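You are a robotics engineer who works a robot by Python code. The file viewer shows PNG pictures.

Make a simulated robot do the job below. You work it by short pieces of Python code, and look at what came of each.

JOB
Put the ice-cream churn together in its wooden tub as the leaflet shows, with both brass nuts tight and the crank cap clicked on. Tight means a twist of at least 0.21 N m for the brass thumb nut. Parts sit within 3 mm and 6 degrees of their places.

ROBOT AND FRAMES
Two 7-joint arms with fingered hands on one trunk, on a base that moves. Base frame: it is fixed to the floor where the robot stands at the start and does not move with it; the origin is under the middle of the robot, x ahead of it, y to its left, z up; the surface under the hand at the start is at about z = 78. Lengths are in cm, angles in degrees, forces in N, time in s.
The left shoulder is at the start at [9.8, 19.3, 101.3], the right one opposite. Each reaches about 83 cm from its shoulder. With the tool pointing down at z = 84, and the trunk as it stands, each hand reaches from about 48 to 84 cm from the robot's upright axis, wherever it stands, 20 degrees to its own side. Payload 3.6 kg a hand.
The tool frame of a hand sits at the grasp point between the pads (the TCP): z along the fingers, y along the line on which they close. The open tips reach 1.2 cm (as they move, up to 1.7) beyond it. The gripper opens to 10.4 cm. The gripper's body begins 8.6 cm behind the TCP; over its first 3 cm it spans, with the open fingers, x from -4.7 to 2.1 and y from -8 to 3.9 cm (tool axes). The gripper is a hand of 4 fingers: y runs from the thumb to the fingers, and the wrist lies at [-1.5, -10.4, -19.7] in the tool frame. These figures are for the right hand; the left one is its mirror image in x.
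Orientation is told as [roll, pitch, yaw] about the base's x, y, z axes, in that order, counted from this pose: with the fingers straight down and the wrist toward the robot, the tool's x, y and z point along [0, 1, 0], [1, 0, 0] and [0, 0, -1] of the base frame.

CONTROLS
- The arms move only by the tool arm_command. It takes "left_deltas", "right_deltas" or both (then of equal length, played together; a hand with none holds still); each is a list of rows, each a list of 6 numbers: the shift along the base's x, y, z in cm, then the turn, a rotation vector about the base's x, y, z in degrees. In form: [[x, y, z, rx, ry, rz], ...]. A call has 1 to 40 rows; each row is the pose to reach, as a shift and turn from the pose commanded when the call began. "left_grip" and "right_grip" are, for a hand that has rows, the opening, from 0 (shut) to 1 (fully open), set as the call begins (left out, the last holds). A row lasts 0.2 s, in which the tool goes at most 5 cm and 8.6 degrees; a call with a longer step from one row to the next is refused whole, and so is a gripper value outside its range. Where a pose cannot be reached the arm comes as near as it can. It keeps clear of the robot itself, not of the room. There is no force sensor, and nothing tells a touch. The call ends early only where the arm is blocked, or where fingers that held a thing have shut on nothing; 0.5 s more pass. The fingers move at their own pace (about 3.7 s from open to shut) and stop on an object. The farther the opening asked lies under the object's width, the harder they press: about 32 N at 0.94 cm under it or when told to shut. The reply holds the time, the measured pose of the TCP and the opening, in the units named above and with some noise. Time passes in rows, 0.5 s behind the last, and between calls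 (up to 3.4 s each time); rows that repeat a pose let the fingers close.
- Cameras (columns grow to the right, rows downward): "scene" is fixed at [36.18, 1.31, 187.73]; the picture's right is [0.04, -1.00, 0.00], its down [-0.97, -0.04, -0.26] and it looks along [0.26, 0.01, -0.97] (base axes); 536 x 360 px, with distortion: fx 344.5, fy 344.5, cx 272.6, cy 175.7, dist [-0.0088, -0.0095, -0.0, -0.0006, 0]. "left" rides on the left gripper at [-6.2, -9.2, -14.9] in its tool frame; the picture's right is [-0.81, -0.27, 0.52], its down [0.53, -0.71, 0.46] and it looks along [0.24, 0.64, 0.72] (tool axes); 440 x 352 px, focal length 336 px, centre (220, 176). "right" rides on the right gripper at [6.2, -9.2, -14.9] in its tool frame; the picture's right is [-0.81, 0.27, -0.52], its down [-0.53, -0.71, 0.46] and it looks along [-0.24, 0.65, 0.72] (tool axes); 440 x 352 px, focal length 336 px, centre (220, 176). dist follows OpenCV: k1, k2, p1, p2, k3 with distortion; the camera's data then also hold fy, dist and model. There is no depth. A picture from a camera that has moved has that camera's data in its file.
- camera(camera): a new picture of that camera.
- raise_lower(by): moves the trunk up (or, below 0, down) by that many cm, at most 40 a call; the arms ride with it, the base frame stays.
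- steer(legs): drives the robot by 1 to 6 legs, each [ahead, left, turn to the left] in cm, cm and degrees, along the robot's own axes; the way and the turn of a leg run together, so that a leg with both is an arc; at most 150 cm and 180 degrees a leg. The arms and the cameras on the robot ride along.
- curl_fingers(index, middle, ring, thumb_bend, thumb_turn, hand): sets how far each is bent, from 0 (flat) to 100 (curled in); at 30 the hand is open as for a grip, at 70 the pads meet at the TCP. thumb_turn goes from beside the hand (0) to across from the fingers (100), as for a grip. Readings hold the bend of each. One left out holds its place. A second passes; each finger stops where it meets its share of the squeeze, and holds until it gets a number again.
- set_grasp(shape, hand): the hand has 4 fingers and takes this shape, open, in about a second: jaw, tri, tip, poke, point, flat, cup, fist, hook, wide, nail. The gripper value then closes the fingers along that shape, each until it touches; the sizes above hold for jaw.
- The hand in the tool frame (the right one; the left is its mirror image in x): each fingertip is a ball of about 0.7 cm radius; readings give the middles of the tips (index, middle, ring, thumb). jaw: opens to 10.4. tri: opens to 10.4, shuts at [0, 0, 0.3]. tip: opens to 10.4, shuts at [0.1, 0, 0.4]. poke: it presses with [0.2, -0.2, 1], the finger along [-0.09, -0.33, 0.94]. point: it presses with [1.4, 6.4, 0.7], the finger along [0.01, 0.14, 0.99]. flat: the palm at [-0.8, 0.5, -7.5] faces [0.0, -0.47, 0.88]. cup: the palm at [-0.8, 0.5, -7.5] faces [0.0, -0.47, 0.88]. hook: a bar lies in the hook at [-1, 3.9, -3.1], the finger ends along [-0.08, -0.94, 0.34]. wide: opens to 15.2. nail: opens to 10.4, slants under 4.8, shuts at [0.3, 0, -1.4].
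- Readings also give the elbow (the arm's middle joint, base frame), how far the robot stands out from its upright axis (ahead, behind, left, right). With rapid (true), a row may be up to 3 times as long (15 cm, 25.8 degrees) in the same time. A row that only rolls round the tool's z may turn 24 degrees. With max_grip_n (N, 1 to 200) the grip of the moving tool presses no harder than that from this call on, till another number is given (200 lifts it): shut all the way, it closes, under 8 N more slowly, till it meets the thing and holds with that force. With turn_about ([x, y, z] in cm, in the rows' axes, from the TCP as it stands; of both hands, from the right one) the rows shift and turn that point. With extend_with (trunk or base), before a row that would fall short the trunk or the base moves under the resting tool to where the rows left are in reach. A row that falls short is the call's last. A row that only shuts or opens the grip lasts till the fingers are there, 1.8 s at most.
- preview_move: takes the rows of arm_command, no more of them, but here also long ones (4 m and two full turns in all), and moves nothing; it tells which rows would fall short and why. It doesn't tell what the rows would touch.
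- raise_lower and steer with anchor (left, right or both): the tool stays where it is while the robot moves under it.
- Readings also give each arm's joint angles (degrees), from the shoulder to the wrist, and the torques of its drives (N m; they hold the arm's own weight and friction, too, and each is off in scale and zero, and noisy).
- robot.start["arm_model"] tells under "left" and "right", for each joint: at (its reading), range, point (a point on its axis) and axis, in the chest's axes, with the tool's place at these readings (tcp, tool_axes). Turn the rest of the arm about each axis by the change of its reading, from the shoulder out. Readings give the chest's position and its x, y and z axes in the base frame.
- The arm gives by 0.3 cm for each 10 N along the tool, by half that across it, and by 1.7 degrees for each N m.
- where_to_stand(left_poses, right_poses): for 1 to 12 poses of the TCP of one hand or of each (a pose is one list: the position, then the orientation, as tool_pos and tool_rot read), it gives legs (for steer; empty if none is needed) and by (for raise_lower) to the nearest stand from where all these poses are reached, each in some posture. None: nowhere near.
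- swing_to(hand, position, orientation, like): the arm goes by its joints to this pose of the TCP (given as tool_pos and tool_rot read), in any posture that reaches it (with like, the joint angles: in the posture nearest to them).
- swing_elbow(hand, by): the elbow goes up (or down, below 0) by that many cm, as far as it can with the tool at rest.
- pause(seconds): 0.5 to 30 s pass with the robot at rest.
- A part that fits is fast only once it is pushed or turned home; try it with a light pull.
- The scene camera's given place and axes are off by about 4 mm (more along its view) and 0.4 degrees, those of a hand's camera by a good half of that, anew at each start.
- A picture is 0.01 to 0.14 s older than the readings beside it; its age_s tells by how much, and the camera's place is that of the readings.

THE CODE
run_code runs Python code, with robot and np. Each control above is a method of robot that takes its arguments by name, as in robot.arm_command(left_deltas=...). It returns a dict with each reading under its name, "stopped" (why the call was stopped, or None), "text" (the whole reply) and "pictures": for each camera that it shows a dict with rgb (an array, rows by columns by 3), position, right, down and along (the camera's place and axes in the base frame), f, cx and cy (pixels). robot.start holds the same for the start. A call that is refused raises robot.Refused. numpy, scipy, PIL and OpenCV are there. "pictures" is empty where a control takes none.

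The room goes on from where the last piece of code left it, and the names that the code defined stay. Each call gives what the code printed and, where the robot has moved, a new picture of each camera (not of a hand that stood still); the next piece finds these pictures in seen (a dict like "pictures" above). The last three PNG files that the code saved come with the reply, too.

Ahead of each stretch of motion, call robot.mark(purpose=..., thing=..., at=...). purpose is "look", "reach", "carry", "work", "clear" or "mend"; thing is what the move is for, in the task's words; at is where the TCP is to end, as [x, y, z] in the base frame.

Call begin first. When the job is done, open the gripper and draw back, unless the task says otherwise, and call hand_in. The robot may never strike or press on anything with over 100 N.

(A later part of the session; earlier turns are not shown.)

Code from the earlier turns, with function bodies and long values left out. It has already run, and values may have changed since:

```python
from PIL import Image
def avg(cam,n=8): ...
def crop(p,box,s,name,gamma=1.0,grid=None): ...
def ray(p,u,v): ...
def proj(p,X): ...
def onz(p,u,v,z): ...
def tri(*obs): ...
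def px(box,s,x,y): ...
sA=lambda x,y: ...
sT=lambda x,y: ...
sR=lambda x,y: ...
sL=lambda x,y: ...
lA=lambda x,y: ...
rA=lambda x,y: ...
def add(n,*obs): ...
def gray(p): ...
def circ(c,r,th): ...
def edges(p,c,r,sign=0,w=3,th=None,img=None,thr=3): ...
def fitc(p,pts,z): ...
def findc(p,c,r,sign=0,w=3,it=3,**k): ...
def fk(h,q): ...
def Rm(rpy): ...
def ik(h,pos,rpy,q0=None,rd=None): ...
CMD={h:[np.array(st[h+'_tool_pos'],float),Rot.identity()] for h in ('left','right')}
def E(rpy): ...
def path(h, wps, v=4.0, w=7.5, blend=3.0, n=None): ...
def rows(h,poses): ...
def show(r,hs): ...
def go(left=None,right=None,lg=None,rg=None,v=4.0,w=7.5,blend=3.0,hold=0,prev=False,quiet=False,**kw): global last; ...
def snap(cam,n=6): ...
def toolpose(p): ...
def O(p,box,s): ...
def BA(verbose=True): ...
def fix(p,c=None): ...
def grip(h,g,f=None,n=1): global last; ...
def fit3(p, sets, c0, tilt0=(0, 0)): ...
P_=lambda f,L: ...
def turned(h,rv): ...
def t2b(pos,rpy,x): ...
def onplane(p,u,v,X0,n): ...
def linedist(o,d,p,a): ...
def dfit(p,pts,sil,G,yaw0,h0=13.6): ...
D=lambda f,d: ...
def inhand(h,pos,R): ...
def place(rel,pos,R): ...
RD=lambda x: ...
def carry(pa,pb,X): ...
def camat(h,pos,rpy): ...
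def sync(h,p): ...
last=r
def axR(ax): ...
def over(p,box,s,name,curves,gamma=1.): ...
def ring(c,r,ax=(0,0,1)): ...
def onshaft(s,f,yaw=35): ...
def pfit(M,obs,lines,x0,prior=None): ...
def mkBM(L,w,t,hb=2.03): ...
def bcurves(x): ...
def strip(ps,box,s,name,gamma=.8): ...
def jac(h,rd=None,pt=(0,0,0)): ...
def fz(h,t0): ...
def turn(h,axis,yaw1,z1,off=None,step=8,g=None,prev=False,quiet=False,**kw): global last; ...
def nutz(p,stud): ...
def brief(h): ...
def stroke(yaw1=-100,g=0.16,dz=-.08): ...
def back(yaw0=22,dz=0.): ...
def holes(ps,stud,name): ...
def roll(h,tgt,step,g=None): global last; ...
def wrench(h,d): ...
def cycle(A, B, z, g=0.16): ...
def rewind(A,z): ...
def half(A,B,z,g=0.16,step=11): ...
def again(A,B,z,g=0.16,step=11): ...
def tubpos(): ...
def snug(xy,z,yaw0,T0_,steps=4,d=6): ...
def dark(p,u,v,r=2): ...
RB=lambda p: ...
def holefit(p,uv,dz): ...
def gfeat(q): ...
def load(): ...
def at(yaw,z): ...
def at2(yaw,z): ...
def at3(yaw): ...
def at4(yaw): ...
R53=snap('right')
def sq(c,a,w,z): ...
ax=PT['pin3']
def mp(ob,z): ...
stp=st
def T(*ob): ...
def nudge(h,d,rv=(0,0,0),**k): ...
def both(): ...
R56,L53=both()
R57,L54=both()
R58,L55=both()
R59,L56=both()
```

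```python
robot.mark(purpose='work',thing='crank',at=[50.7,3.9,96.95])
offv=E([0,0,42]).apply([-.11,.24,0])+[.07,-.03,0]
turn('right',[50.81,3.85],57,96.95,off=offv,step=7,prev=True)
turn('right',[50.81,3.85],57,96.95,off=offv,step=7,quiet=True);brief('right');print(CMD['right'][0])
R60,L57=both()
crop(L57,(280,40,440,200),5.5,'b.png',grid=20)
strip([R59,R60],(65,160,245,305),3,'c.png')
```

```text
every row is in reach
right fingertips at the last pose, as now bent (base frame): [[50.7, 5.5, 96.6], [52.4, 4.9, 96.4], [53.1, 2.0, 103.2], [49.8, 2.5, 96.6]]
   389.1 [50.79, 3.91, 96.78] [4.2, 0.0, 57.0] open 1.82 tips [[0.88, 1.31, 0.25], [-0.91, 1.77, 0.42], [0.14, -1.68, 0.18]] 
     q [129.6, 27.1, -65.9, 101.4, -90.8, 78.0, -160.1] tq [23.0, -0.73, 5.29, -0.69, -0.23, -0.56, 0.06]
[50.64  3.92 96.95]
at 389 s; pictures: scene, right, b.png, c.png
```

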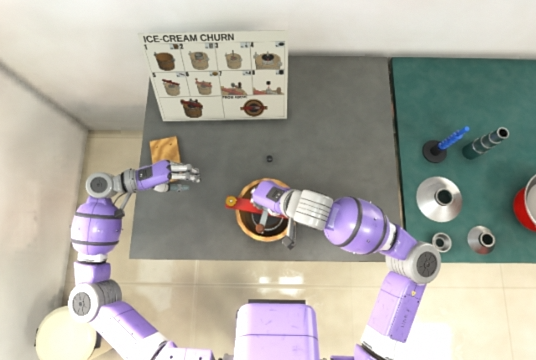

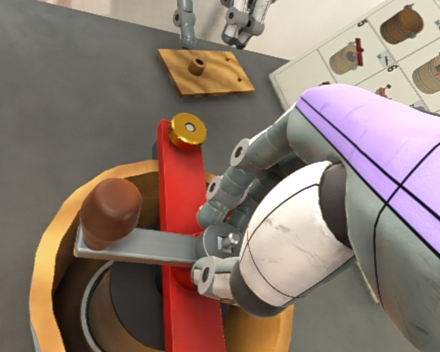

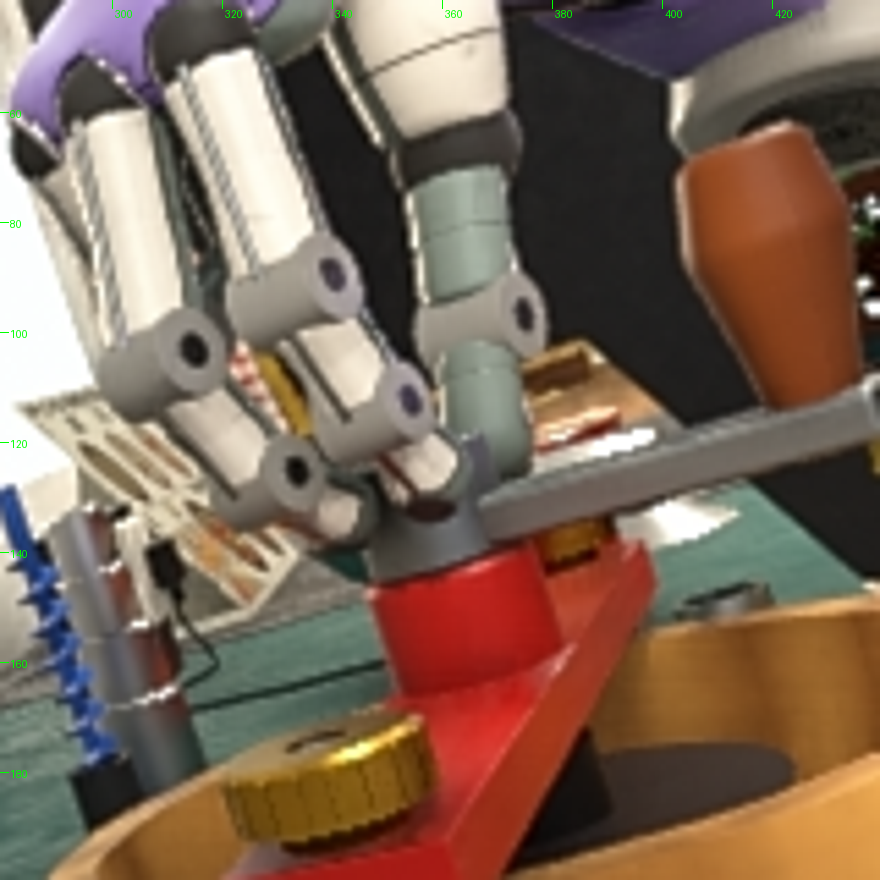

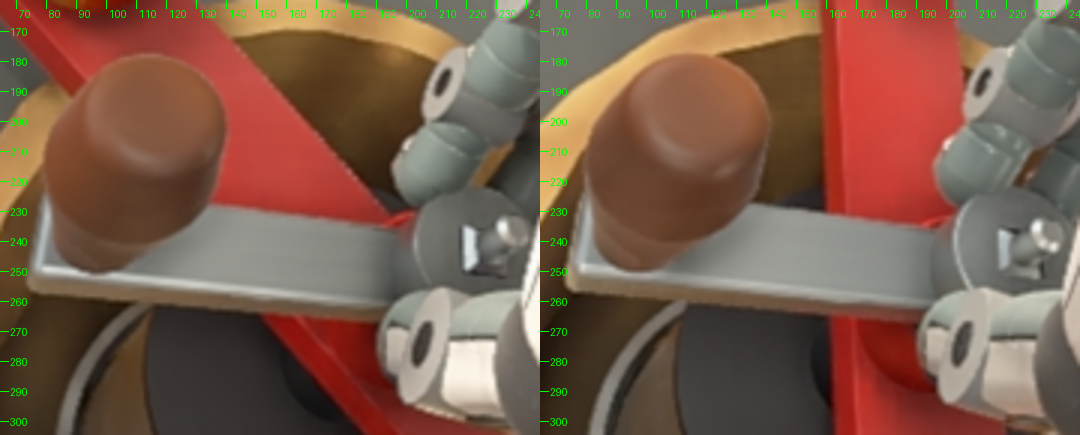

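```python
a1=stp(R60,(65,160,245,305),3,1)
H=onz(fix(R60),224.5,243.3,96.85);K=onz(fix(R60),*a1(706,103)[1:],99.85);print(H,K,np.degrees(np.arctan2(*(K-H)[1::-1])))
robot.mark(purpose='reach',thing='crank',at=[50.95,3.8,96.9])
r=go(right=[[50.9,3.8,97.2,0,0,45],[50.95,3.8,97.2,0,0,-22],[50.95,3.8,96.95,0,0,-35]],prev=True)
```

```text
[51.14  3.73 96.85] [45.05  5.19 99.85] 166.54913187268892
every row is in reach
right fingertips at the last pose, as now bent (base frame): [[52.7, 3.8, 96.5], [52.0, 2.1, 96.4], [49.3, 2.0, 103.4], [49.7, 4.8, 96.6]]
at 389 s; pictures: scene
```

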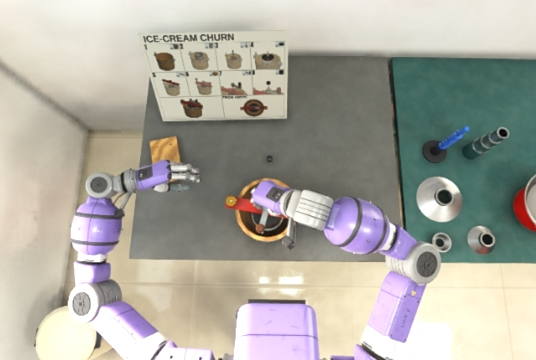

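```python
A_=[onz(fix(R60),*a1(*a)[1:],95.65) for a in [(750,204),(930,226),(590,270),(920,303)]]
print(np.degrees(np.arctan2(*(A_[0]-A_[1])[1::-1])),np.degrees(np.arctan2(*(A_[2]-A_[3])[1::-1])))
wps=[[50.9,3.8,97.25,0,0,45],[50.95,3.8,97.25,0,0,-25],[50.95,3.8,96.95,0,0,-38]]
r=go(right=wps,prev=True)
if 'every row' in r['text']:
    grip('right',3.0/10.4,n=1)
    go(right=wps,w=8,quiet=True,blend=.1);brief('right')
    R61,L58=both()
    crop(L58,(280,40,440,200),5.5,'b.png',grid=20)
    crop(R61,(130,170,310,350),5,'c.png',grid=20)
```

```text
169.37658767742565 168.6610262493262
every row is in reach
right fingertips at the last pose, as now bent (base frame): [[52.7, 3.7, 96.5], [51.9, 2.0, 96.4], [49.2, 2.1, 103.4], [49.8, 4.8, 96.6]]
t 390.6 stopped None chest [8.07, 0.1, 102.93]
right [50.79, 3.91, 96.78] [4.1, 0.1, 56.9] cmd [50.64  3.92 96.95] open 3.07 bend [59.0, 59.0, 96.0, 58.0, 100.0] 
  tips [[0.9, 2.18, 0.41], [-0.89, 2.16, 0.37], [-2.5, -0.72, -5.73], [-0.05, -2.32, 0.27]] 
  q [129.6, 27.1, -65.9, 101.4, -90.8, 78.0, -160.0] tq [22.67, -0.64, 4.77, -0.08, -0.15, -0.66, 0.14]
   393.6 [51.15, 3.8, 96.85] [0.0, 0.1, -38.2] open 3.08 tips [[0.9, 2.18, 0.41], [-0.89, 2.16, 0.37], [-0.05, -2.32, 0.27]] 
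     q [154.1, 5.8, -92.7, 93.5, -94.5, 108.9, -60.2] tq [22.14, 2.82, 4.12, -2.28, -0.52, 0.49, 0.07]
at 394 s; pictures: scene, right, b.png, c.png
```

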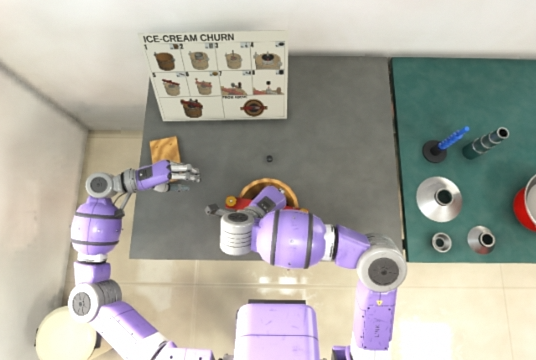

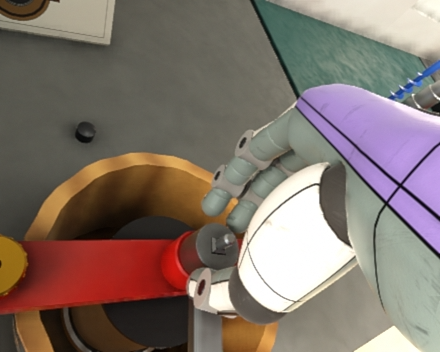

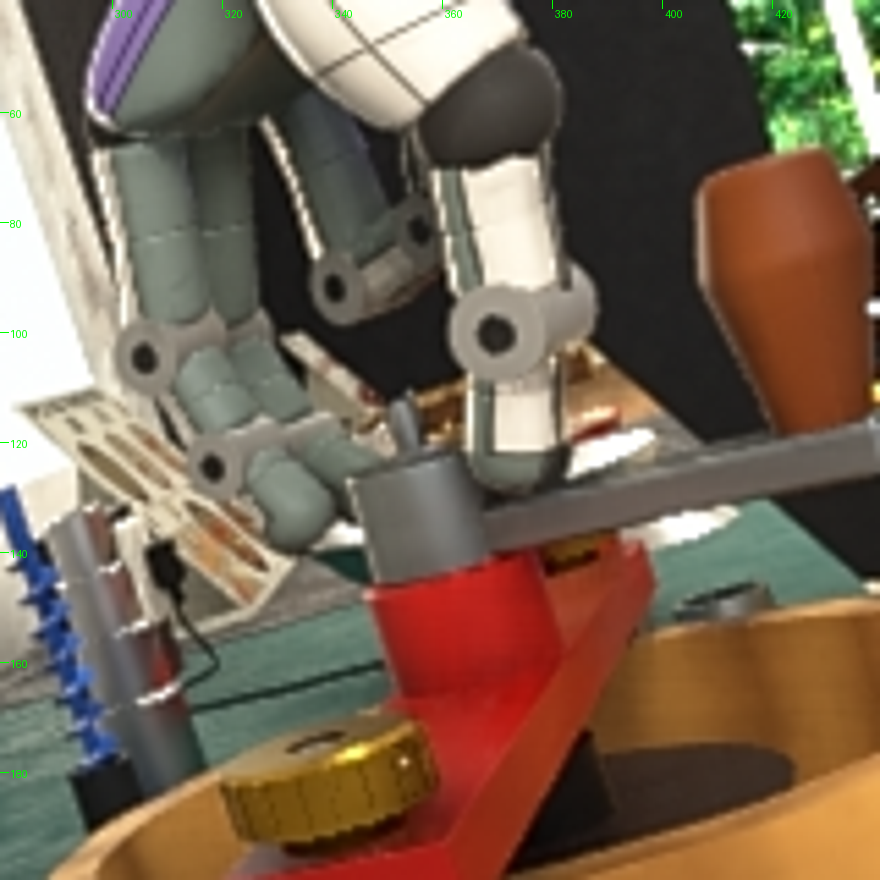

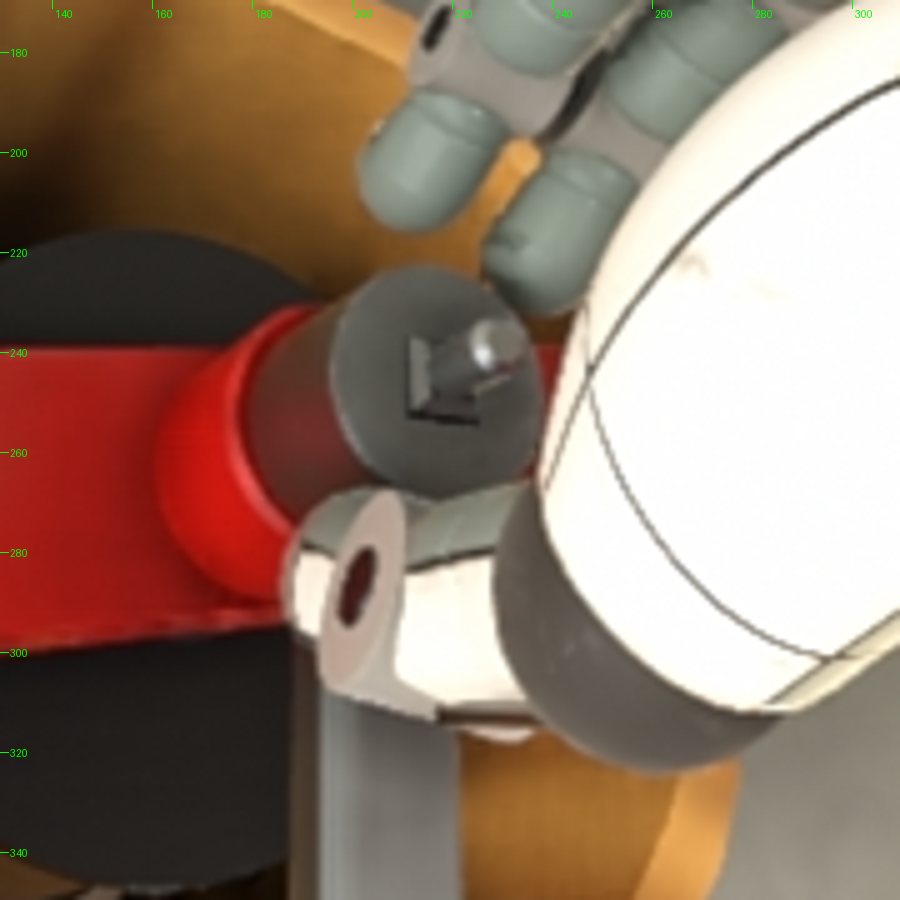

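```python
o=O(R61,(130,170,310,350),5)
print(onz(fix(R61),*o(437,381)[1:],96.82),last['right_tool_pos'],toolpose(R61))
A_=[onz(fix(R61),*o(*a)[1:],z) for a,z in [((322,890),95.45),((322,720),95.55),((463,890),95.45),((459,750),95.55)]]
print(A_,np.degrees(np.arctan2(*(A_[0]-A_[1])[1::-1])),np.degrees(np.arctan2(*(A_[2]-A_[3])[1::-1])))
B_=[onz(fix(R61),*a,92.62) for a in [(30,240.5),(170,238.5)]];print(np.degrees(np.arctan2(*(B_[0]-B_[1])[1::-1])))
o=O(L58,(280,40,440,200),5.5);n_=E([0,0,169]).apply([0,1,0])
for a in [(490,555),(870,470),(484,516),(860,425)]: print(onplane(L58,*o(*a)[1:],np.array([51.08,3.81,95])-.78*n_,n_))
for a in [(490,545),(870,432),(484,506),(860,385)]: print(onplane(L57,*o(*a)[1:],np.array([51.08,3.81,95])-.78*n_,n_))
```

```text
[50.93  3.82 96.82] [51.15, 3.8, 96.85] (array([51.07,  3.89, 96.97]), array([  0.12,   0.09, -38.23]))
[array([46.58,  5.85, 95.45]), array([48.05,  5.45, 95.55]), array([46.12,  4.32, 95.45]), array([47.37,  3.99, 95.55])] 165.00094588223627 165.0342503465023
82.7229619169115
[50.24  4.77 94.82]
[44.54  5.88 94.51]
[50.14  4.79 95.52]
[44.5   5.88 95.25]
[50.21  4.77 94.99]
[44.42  5.9  95.09]
[50.1   4.79 95.69]
[44.36  5.91 95.85]
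at 394 s; pictures: none, as the robot has not moved
```

```python
r=go(right=[[50.85,3.78,96.9,0,0,-41]],prev=True)
if 'every row' in r['text']:
    go(right=[[50.85,3.78,96.9,0,0,-41]],rg=0.13,hold=3,quiet=True);brief('right')
    R62=snap('right');crop(R62,(130,170,310,350),5,'c.png',grid=20)
    turn('right',[50.85,3.78],56,96.95,off=[.1,-.02,0],step=8,prev=True)
```

```text
every row is in reach
right fingertips at the last pose, as now bent (base frame): [[53.2, 3.0, 96.4], [52.1, 1.6, 96.4], [48.8, 2.3, 102.3], [49.3, 5.3, 96.5]]
   394.9 [51.14, 3.73, 96.72] [0.0, 0.1, -41.2] open 2.03 tips [[0.93, 1.63, 0.21], [-0.89, 1.62, 0.37], [-0.01, -1.71, 0.16]] 
     q [154.0, 5.0, -92.9, 92.4, -93.7, 110.2, -57.8] tq [21.23, 2.33, 3.52, -1.92, -0.61, 0.43, 0.12]
every row is in reach
right fingertips at the last pose, as now bent (base frame): [[51.2, 5.6, 96.5], [52.7, 4.6, 96.4], [52.8, 1.8, 102.8], [50.1, 2.3, 96.6]]
at 395 s; pictures: scene, right, c.png
```

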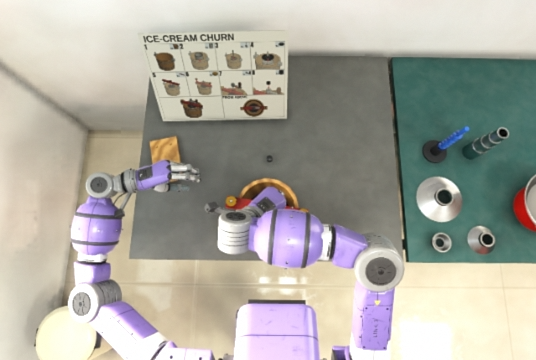

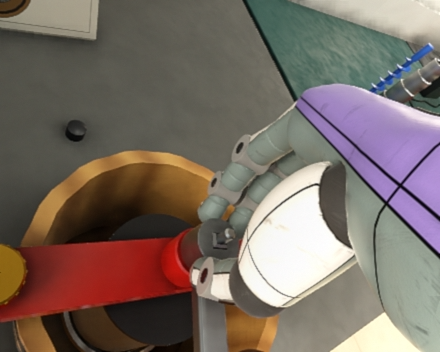

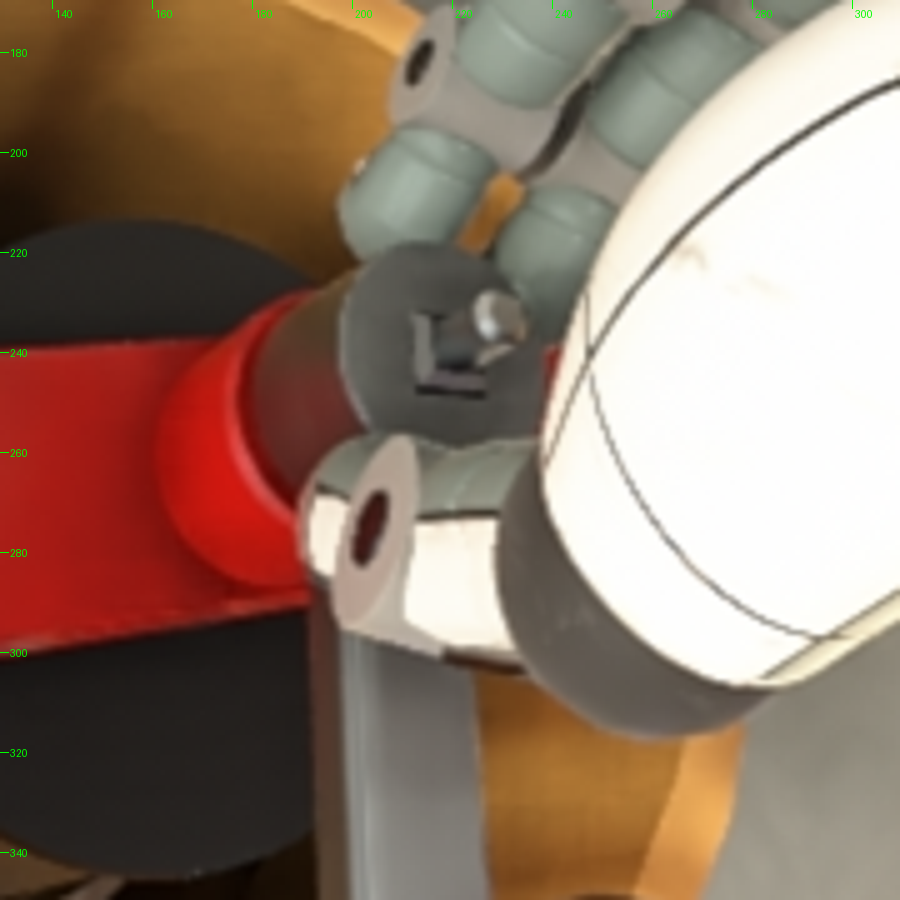

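```python
robot.mark(purpose='work',thing='crank',at=[50.95,3.76,96.95])
turn('right',[50.85,3.78],56,96.95,off=[.1,-.02,0],step=8,quiet=True);brief('right')
R63,L59=both();S52=snap('scene')
crop(L59,(280,40,440,200),5.5,'b.png',grid=20)
crop(R63,(130,170,310,350),5,'c.png',grid=20)
crop(S52,(215,160,325,260),8,'a.png',grid=20)
```

```text
398.2 [51.12, 3.75, 96.92] [0.1, -0.1, 55.8] open 1.84 tips [[0.88, 1.58, 0.41], [-0.89, 1.62, 0.37], [0.01, -1.82, 0.3]] 
     q [140.3, 29.4, -79.0, 103.1, -87.6, 69.3, -158.3] tq [22.38, -1.3, 4.98, -1.21, -0.32, -0.72, 0.17]
at 398 s; pictures: scene, right, b.png, c.png, a.png
```

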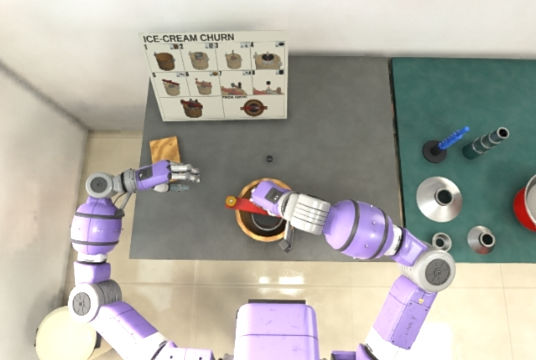

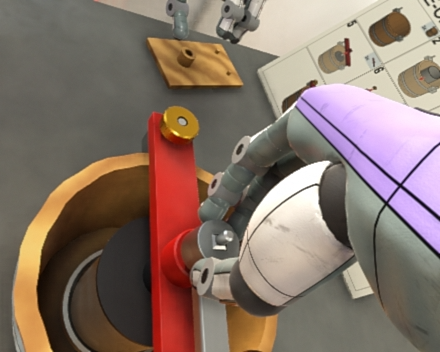

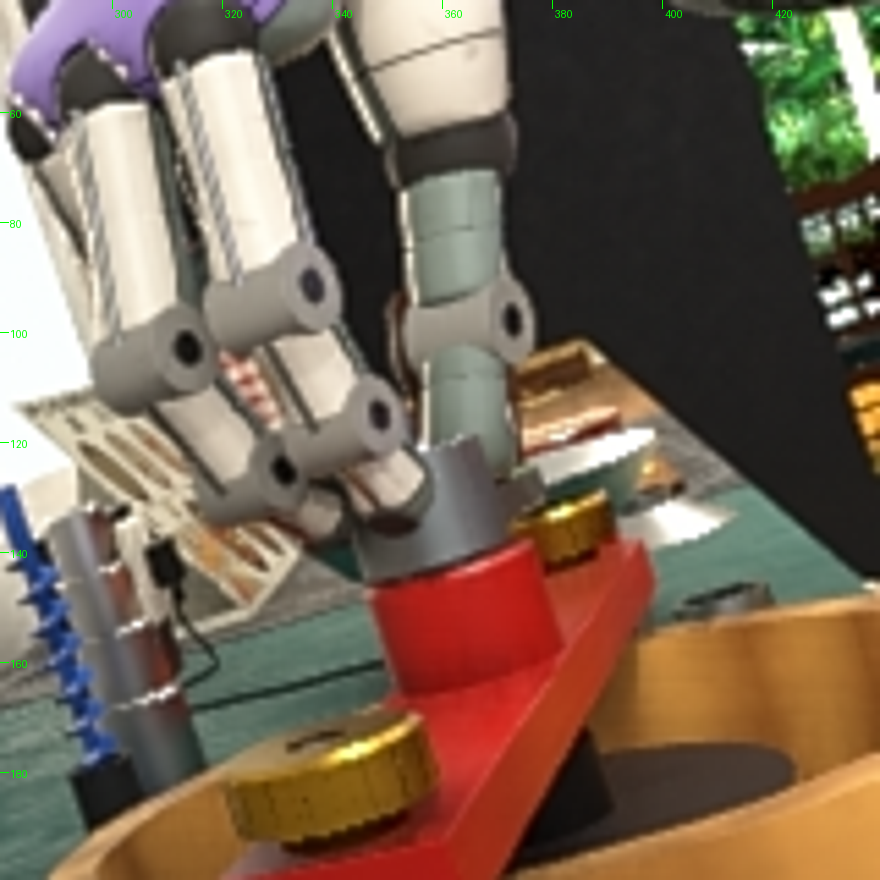

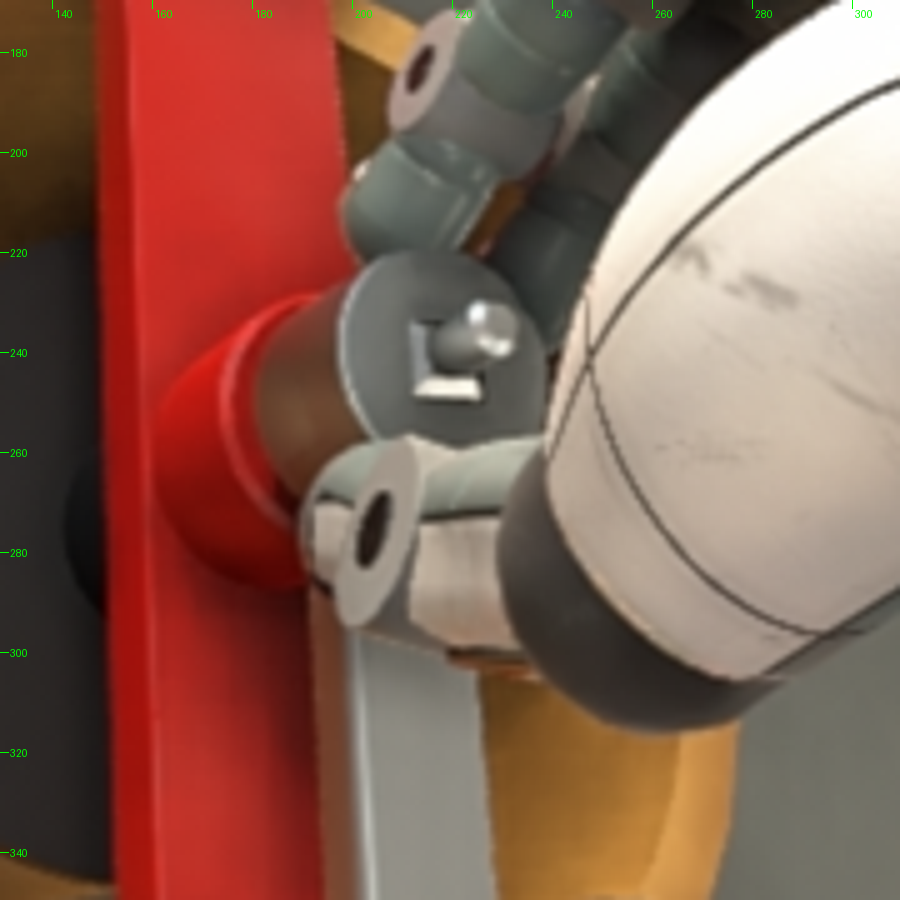

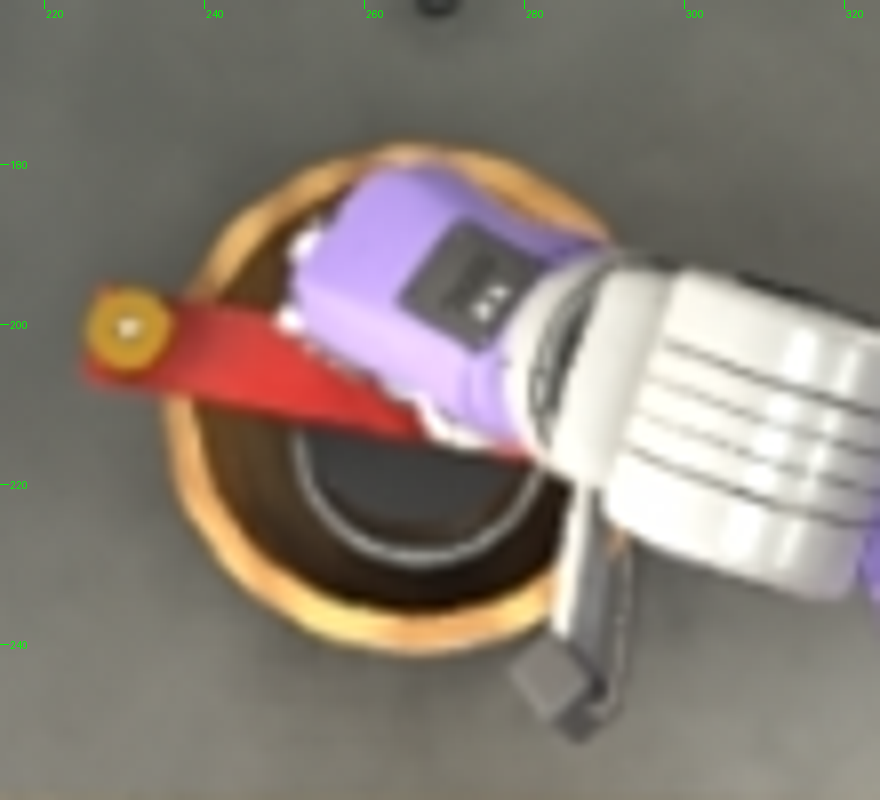

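```python
o=O(R63,(130,170,310,350),5)
A_=[onz(fix(R63),*o(*a)[1:],z) for a,z in [((370,890),95.55),((355,650),95.6),((496,890),95.55),((477,690),95.6),((160,890),92.62),((131,20),92.62)]]
print([np.degrees(np.arctan2(*(A_[i]-A_[i+1])[1::-1])) for i in (0,2,4)])
ims=[]
for p,c in ((R61,(85,132)),(R62,(76,131)),(R53,(187,205)),(S52,(269,159))):
    ims.append(crop(p,(c[0]-18,c[1]-18,c[0]+18,c[1]+18),12,None,.55,10))
im=Image.new('RGB',(864,864))
for i,m in enumerate(ims): im.paste(m,((i%2)*432,(i//2)*432))
im.save('a.png')
```

```text
[np.float64(-98.56809212688486), np.float64(-98.31480847325695), np.float64(-97.5783007020598)]
at 398 s; pictures: a.png
```

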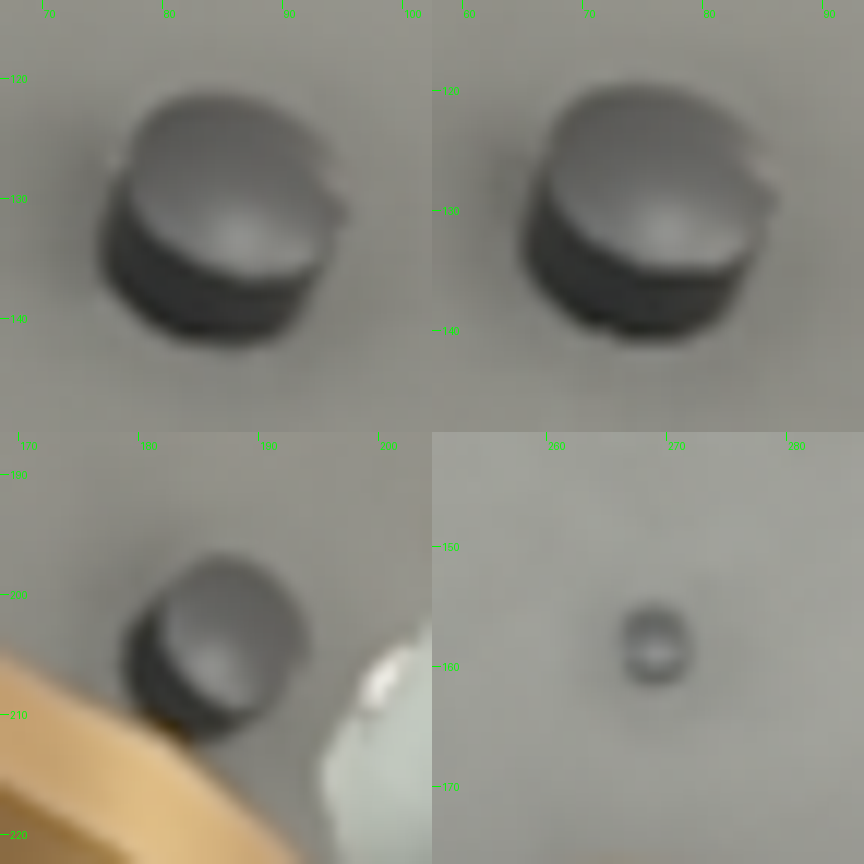

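```python
def Q(p,c,i): return lambda x,y:(p,c[0]-18+(x-(i%2)*432)/12-.5,c[1]-18+(y-(i//2)*432)/12-.5)
q0,q1,q2,q3=Q(R61,(85,132),0),Q(R62,(76,131),1),Q(R53,(187,205),2),Q(S52,(269,159),3)
ct=T(q0(235,186),q1(661,176),q2(234,632),q3(657,641));print(ct)
z=ct[0][2]
pts=[q0(*a)[1:] for a in [(128,170),(150,225),(200,263),(260,278),(320,262),(345,215),(310,130),(210,93),(150,115)]]
print(fitc(R61,pts,z-.1))
pts=[q0(*a)[1:] for a in [(99,250),(110,288),(160,333),(230,348),(285,335)]]
for zz in (78.3,78.1,78.5): print(zz,fitc(R61,pts,zz))
```

```text
(array([69.64,  4.19, 79.63]), [0.07, 0.11, 0.14, 0.09])
(array([69.81,  4.07,  0.99]), 0.014, 9)
78.3 (array([69.77,  4.09,  0.97]), 0.008, 5)
78.1 (array([69.9 ,  4.03,  0.98]), 0.008, 5)
78.5 (array([69.64,  4.15,  0.96]), 0.008, 5)
at 398 s; pictures: none, as the robot has not moved
```

```python
def camat(h,pose):
    p=R63 if h=='right' else L59
    q=fix(p);p0,e0=toolpose(p);Rr=E(pose[3:])*E(e0).inv()
    q2=dict(q);q2['position']=np.array(pose[:3])+Rr.apply(q['position']-p0)
    for k in ('right','down','along'): q2[k]=Rr.apply(q[k])
    return q2
for pose in ([44,-20,98,0,0,48],[46,-17,100,0,-20,45],[46,-17,98,10,-30,40],[47,-17,96,15,-40,35]):
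    q=camat('right',pose);d=q['position']-ax
    print(pose,q['position'],proj(q,ax),np.linalg.norm(d).round(1),np.degrees(np.arctan2(d[1],d[0])).round(),np.degrees(np.arcsin(d[2]/np.linalg.norm(d))).round())
    go(right=[[50.95,3.76,103.5,0,0,56],[48,-9,103.5,0,pose[4]/2,50],pose],prev=True)
for yaw in (-90,-70,-50):
    print(yaw,camat('left',[69.7,4.1,79.7,0,0,yaw])['position'])
    go(left=[[68,12,92,0,0,yaw],[69.7,4.1,85,0,0,yaw],[69.7,4.1,79.7,0,0,yaw]],prev=True)
print(last['left_joint angles'],last['left_elbow'] if 'left_elbow' in last else [k for k in last])
```

```text
[44, -20, 98, 0, 0, 48] [ 33.48 -22.55 112.62] [[189.51 -29.92]] 34.9 -124.0 25.0
every row is in reach
right fingertips at the last pose, as now bent (base frame): [[44.6, -18.2, 97.5], [45.9, -19.4, 97.5], [45.7, -22.0, 104.4], [42.9, -21.3, 97.6]]
[46, -17, 100, 0, -20, 45] [ 32.21 -22.15 110.68] [[125.62  64.55]] 34.5 -126.0 21.0
every row is in reach
right fingertips at the last pose, as now bent (base frame): [[46.7, -15.2, 100.1], [47.9, -16.5, 100.1], [46.1, -20.6, 105.9], [45.0, -18.1, 99.0]]
[46, -17, 98, 10, -30, 40] [ 31.92 -24.28 106.92] [[111.18  91.89]] 35.1 -124.0 15.0
every row is in reach
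right fingertips at the last pose, as now bent (base frame): [[46.7, -15.3, 98.5], [47.9, -16.6, 98.2], [45.9, -21.9, 102.9], [45.0, -17.9, 96.7]]
[47, -17, 96, 15, -40, 35] [ 31.91 -24.98 102.28] [[ 87.74 104.06]] 34.8 -124.0 7.0
right hand would fall short: row 10 (row 10: joint 7 at its end (1 is at the shoulder); short by 0.8 cm and 2.0 degrees; another posture of the arm reaches the last pose; with extend_with the robot looks for a place from which the rows are in reach)
right fingertips at the last pose, as now bent (base frame): [[47.7, -15.5, 96.8], [48.9, -16.7, 96.4], [46.3, -22.6, 99.9], [46.1, -17.6, 94.5]]
-90 [63.41 13.46 95.08]
left hand would fall short: row 9, 10, 11, 12, 13 (row 9: the arm is stretched; short by 1.2 cm and 2.0 degrees; the last pose is in reach with the trunk moved by -5.0 cm; with extend_with the robot looks for a place from which the rows are in reach)
left fingertips at the last pose, as now bent (base frame): [[69.0, 1.3, 79.3], [70.6, 1.3, 79.3], [72.2, 4.9, 85.3], [69.7, 7.2, 79.4]]
-70 [60.59 10.75 95.08]
every row is in reach
left fingertips at the last pose, as now bent (base frame): [[70.0, 1.2, 79.3], [71.5, 1.8, 79.3], [71.9, 5.7, 85.3], [68.7, 7.0, 79.4]]
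-50 [58.86  7.23 95.08]
every row is in reach
left fingertips at the last pose, as now bent (base frame): [[71.0, 1.5, 79.3], [72.2, 2.5, 79.3], [71.2, 6.3, 85.3], [67.8, 6.5, 79.4]]
[99.1, 61.8, -50.1, 71.4, 153.5, -73.6, -64.0] [25.28, 45.89, 95.83]
at 398 s; pictures: scene
```

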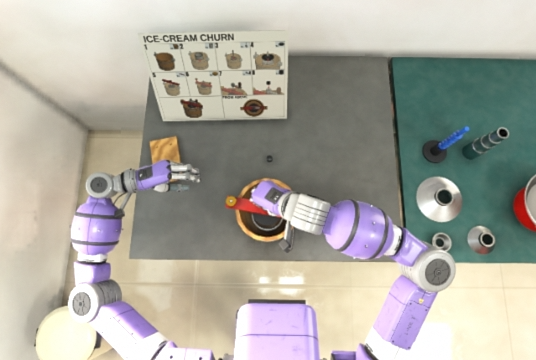

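```python
robot.mark(purpose='clear',thing='crank',at=[46,-17,99])
grip('right',3.2/10.4,n=1)
go(right=[[50.95,3.76,103.5,0,0,56],[48,-9,103.5,3,-14,48],[46,-17,99,10,-30,40]],blend=2,v=3.5,quiet=True);brief('right')
robot.mark(purpose='reach',thing='crank cap',at=[69.7,4.1,85.5])
go(left=[[67,14,95,-3,-10,-52],[69.7,4.1,85.5,0,0,-50]],lg=3.6/10.4,v=3.5,quiet=True);brief('left')
print(last['left_elbow'],last['right_elbow'])
R64=snap('right');L60=snap('left');S53=snap('scene')
crop(R64,(0,0,300,240),3.2,'a.png',grid=20)
over(L60,(225,225,305,305),10,'b.png',[ring([69.72,4.12,79.55],1),ring([69.72,4.12,78.3],1)],gamma=.6)
crop(S53,(170,120,330,260),6,'c.png',grid=20)
```

```text
t 399.7 stopped None chest [8.07, 0.1, 102.93]
right [51.12, 3.76, 96.92] [0.1, -0.1, 56.0] cmd [50.95  3.76 96.95] open 3.11 bend [58.0, 58.0, 95.0, 58.0, 100.0] 
  tips [[0.89, 2.28, 0.44], [-0.87, 2.36, 0.4], [-2.5, -0.76, -5.6], [-0.11, -2.44, 0.28]] 
  q [140.3, 29.4, -79.0, 103.1, -87.5, 69.3, -158.4] tq [22.31, -0.78, 4.87, -1.23, -0.24, -0.6, 0.13]
   403.1 [46.1, -17.01, 98.98] [9.7, -30.2, 40.5] open 3.09 tips [[0.89, 2.28, 0.44], [-0.87, 2.36, 0.4], [-0.11, -2.44, 0.28]] 
     q [65.0, 72.6, -0.2, 131.7, -81.7, 53.8, -171.5] tq [12.37, 10.41, 3.65, -0.45, -0.05, -0.92, 0.22]
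   405.7 [69.82, 4.37, 85.69] [-0.3, 0.0, -49.9] open 3.44 tips [[-0.84, 2.4, 0.38], [0.95, 2.45, 0.45], [0.0, -2.53, 0.32]] 
     q [125.9, 22.1, -80.2, 59.8, 93.2, -61.6, -14.2] tq [13.91, -0.36, 4.7, 0.49, 0.25, 0.89, 0.12]
[40.01, 28.07, 101.72] [16.49, -49.03, 94.66]
at 406 s; pictures: scene, right, left, a.png, b.png, c.png
```

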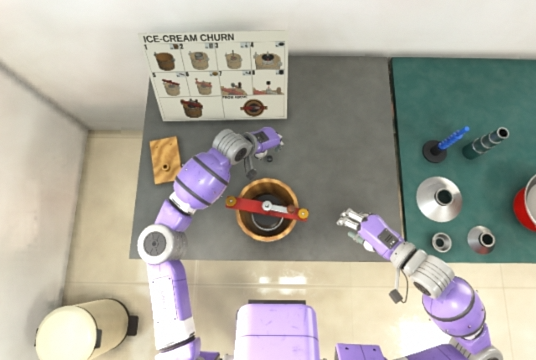

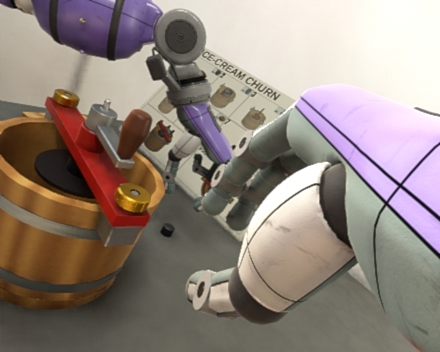

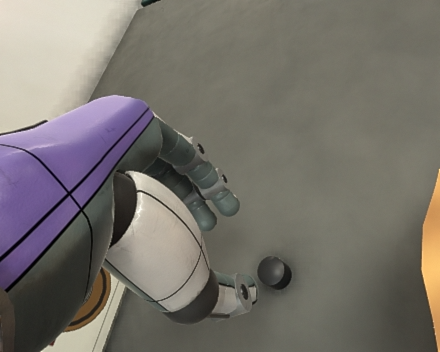

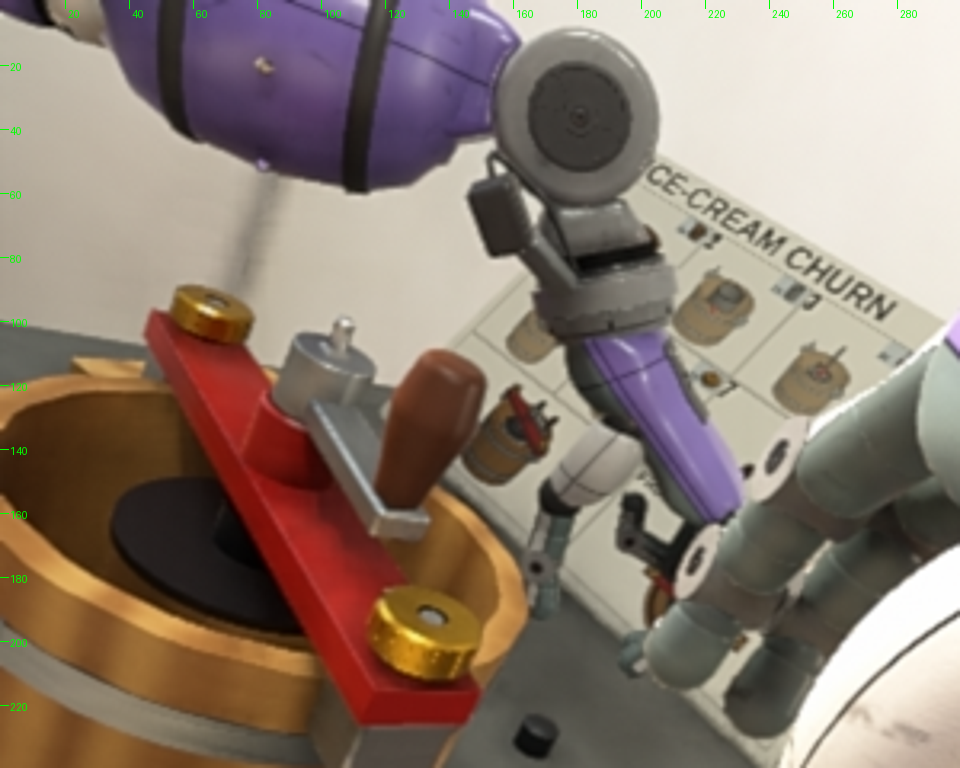

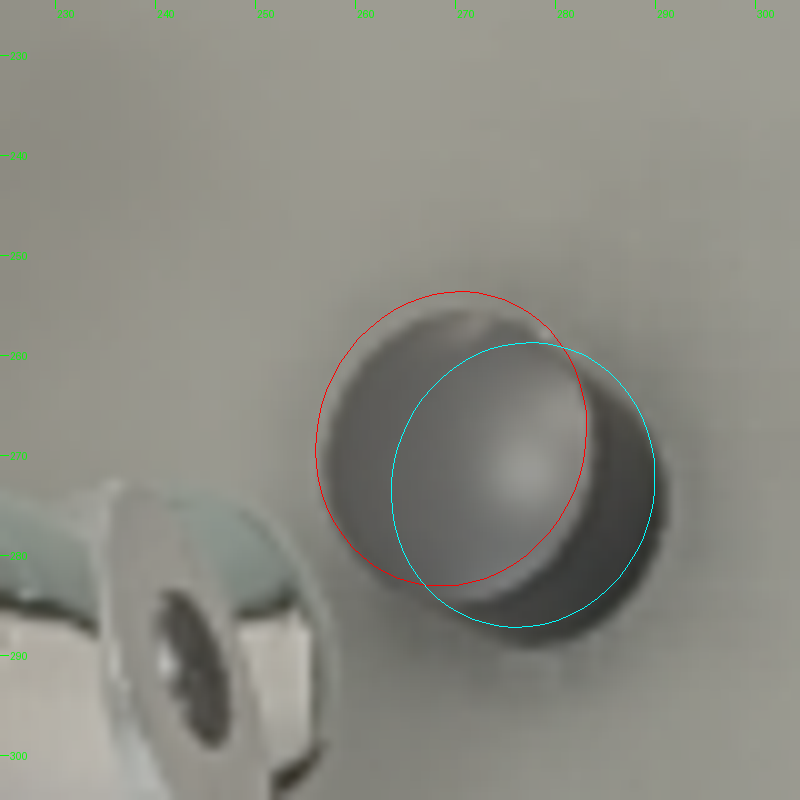

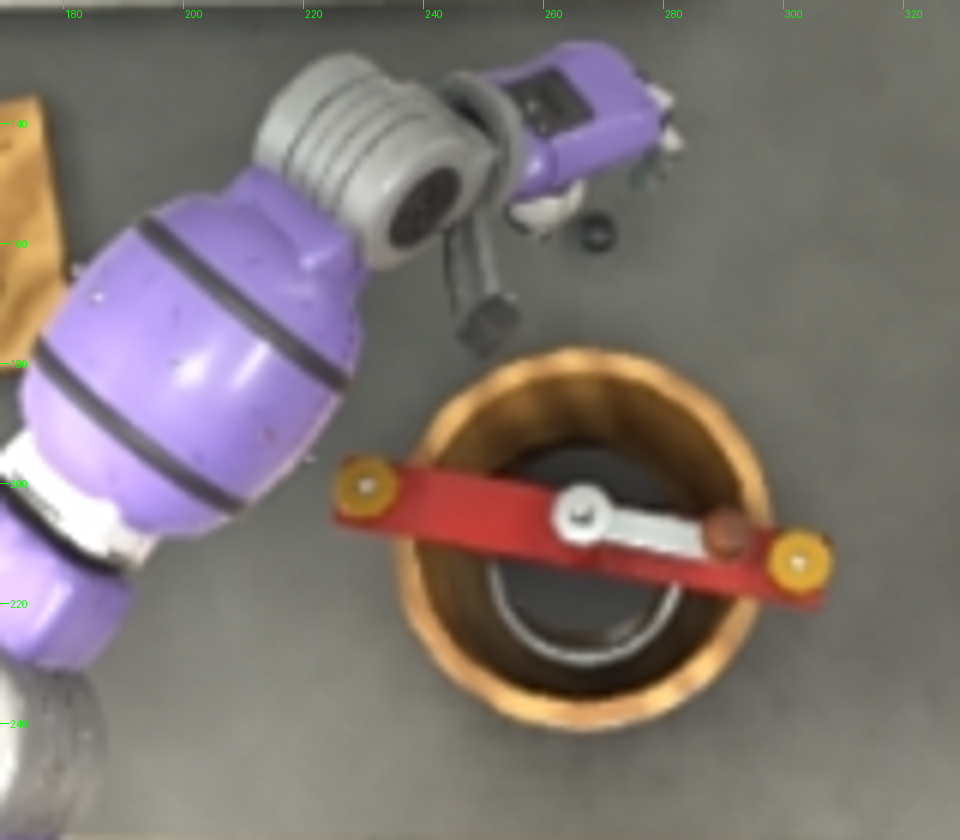

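```python
o=O(L60,(225,225,305,305),10)
print(fitc(L60,[o(*a)[1:] for a in [(325,455),(352,370),(410,322),(470,311),(570,365),(597,440),(572,535),(520,585),(450,603),(370,565)]],79.55))
print(fitc(L60,[o(*a)[1:] for a in [(668,490),(650,570),(600,627),(535,647),(480,635),(645,415)]],78.3),toolpose(L60))
last=robot.swing_elbow(hand='left',by=8);brief('left');print(last['left_elbow'],last['stopped'])
R65=snap('right');crop(R65,(0,0,300,240),3.2,'a.png',grid=20)
```

```text
(array([69.62,  4.22,  1.  ]), 0.01, 10)
(array([69.58,  4.22,  1.  ]), 0.005, 6) (array([69.79,  4.28, 85.36]), array([ -0.34,  -0.08, -49.94]))
   407.1 [69.85, 4.33, 85.71] [0.0, 0.0, -50.0] open 3.44 tips [[-0.84, 2.4, 0.38], [0.95, 2.45, 0.45], [0.0, -2.53, 0.32]] 
     q [143.6, 19.3, -118.1, 59.8, 128.7, -44.4, -22.3] tq [13.72, -0.08, 4.17, -3.74, 0.22, 0.65, 0.18]
[39.13, 27.12, 109.43] None
at 407 s; pictures: scene, a.png
```

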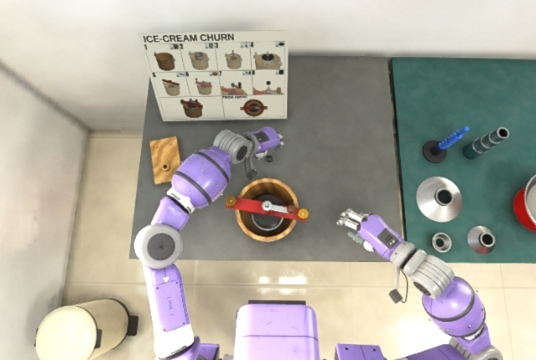

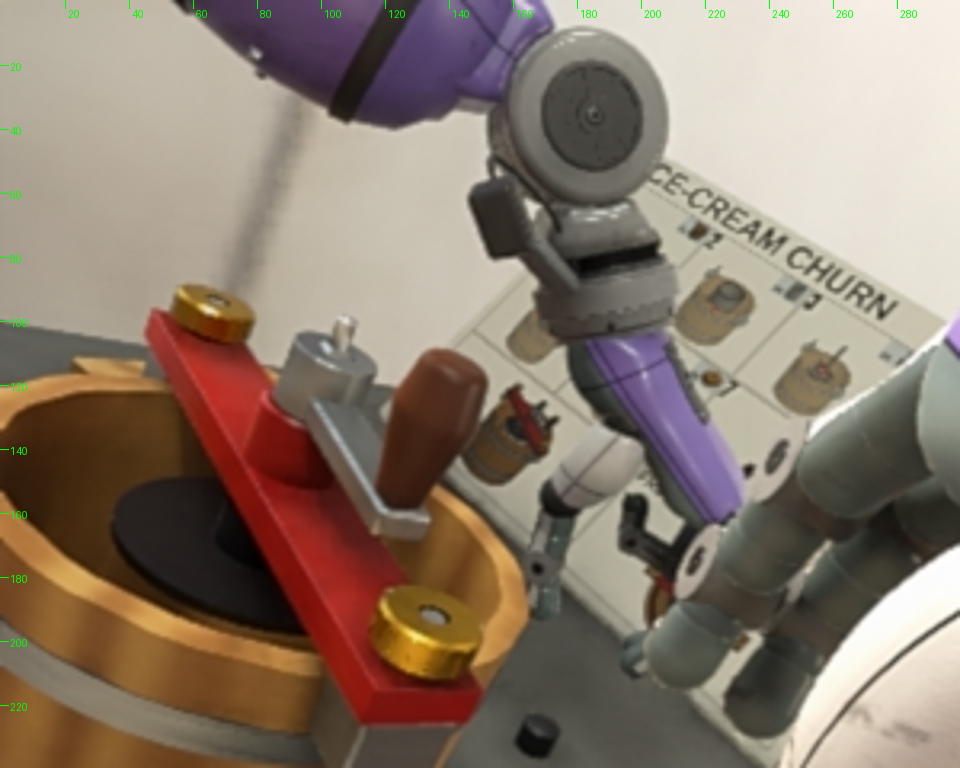

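```python
robot.mark(purpose='reach',thing='crank cap',at=[69.52,4.05,79.75])
r=go(left=[[69.52,4.05,79.75,0,0,-50]],prev=True)
if 'every row' in r['text']:
    go(left=[[69.52,4.05,79.75,0,0,-50]],v=1.5,quiet=True);brief('left');print(last['left_elbow'])
    R66=snap('right');L61=snap('left');print(toolpose(L61))
    crop(R66,(0,0,300,260),3.2,'a.png',grid=20)
    over(L61,(170,185,280,295),8,'b.png',[ring([69.6,4.22,79.55],1),ring([69.6,4.22,78.3],1)],gamma=.6)
```

```text
every row is in reach
left fingertips at the last pose, as now bent (base frame): [[70.6, 1.7, 79.4], [71.9, 2.8, 79.4], [71.0, 6.3, 85.3], [67.9, 6.1, 79.5]]
   408.5 [69.53, 4.15, 79.73] [0.0, 0.0, -50.0] open 3.44 tips [[-0.84, 2.4, 0.38], [0.95, 2.45, 0.45], [0.0, -2.53, 0.32]] 
     q [139.3, 19.1, -120.9, 61.3, 128.3, -37.8, -23.1] tq [13.73, -1.05, 4.06, -2.8, 0.27, 0.81, 0.19]
[39.78, 27.12, 106.78]
(array([69.52,  4.08, 79.6 ]), array([ -0.04,  -0.03, -50.08]))
at 408 s; pictures: scene, left, a.png, b.png
```

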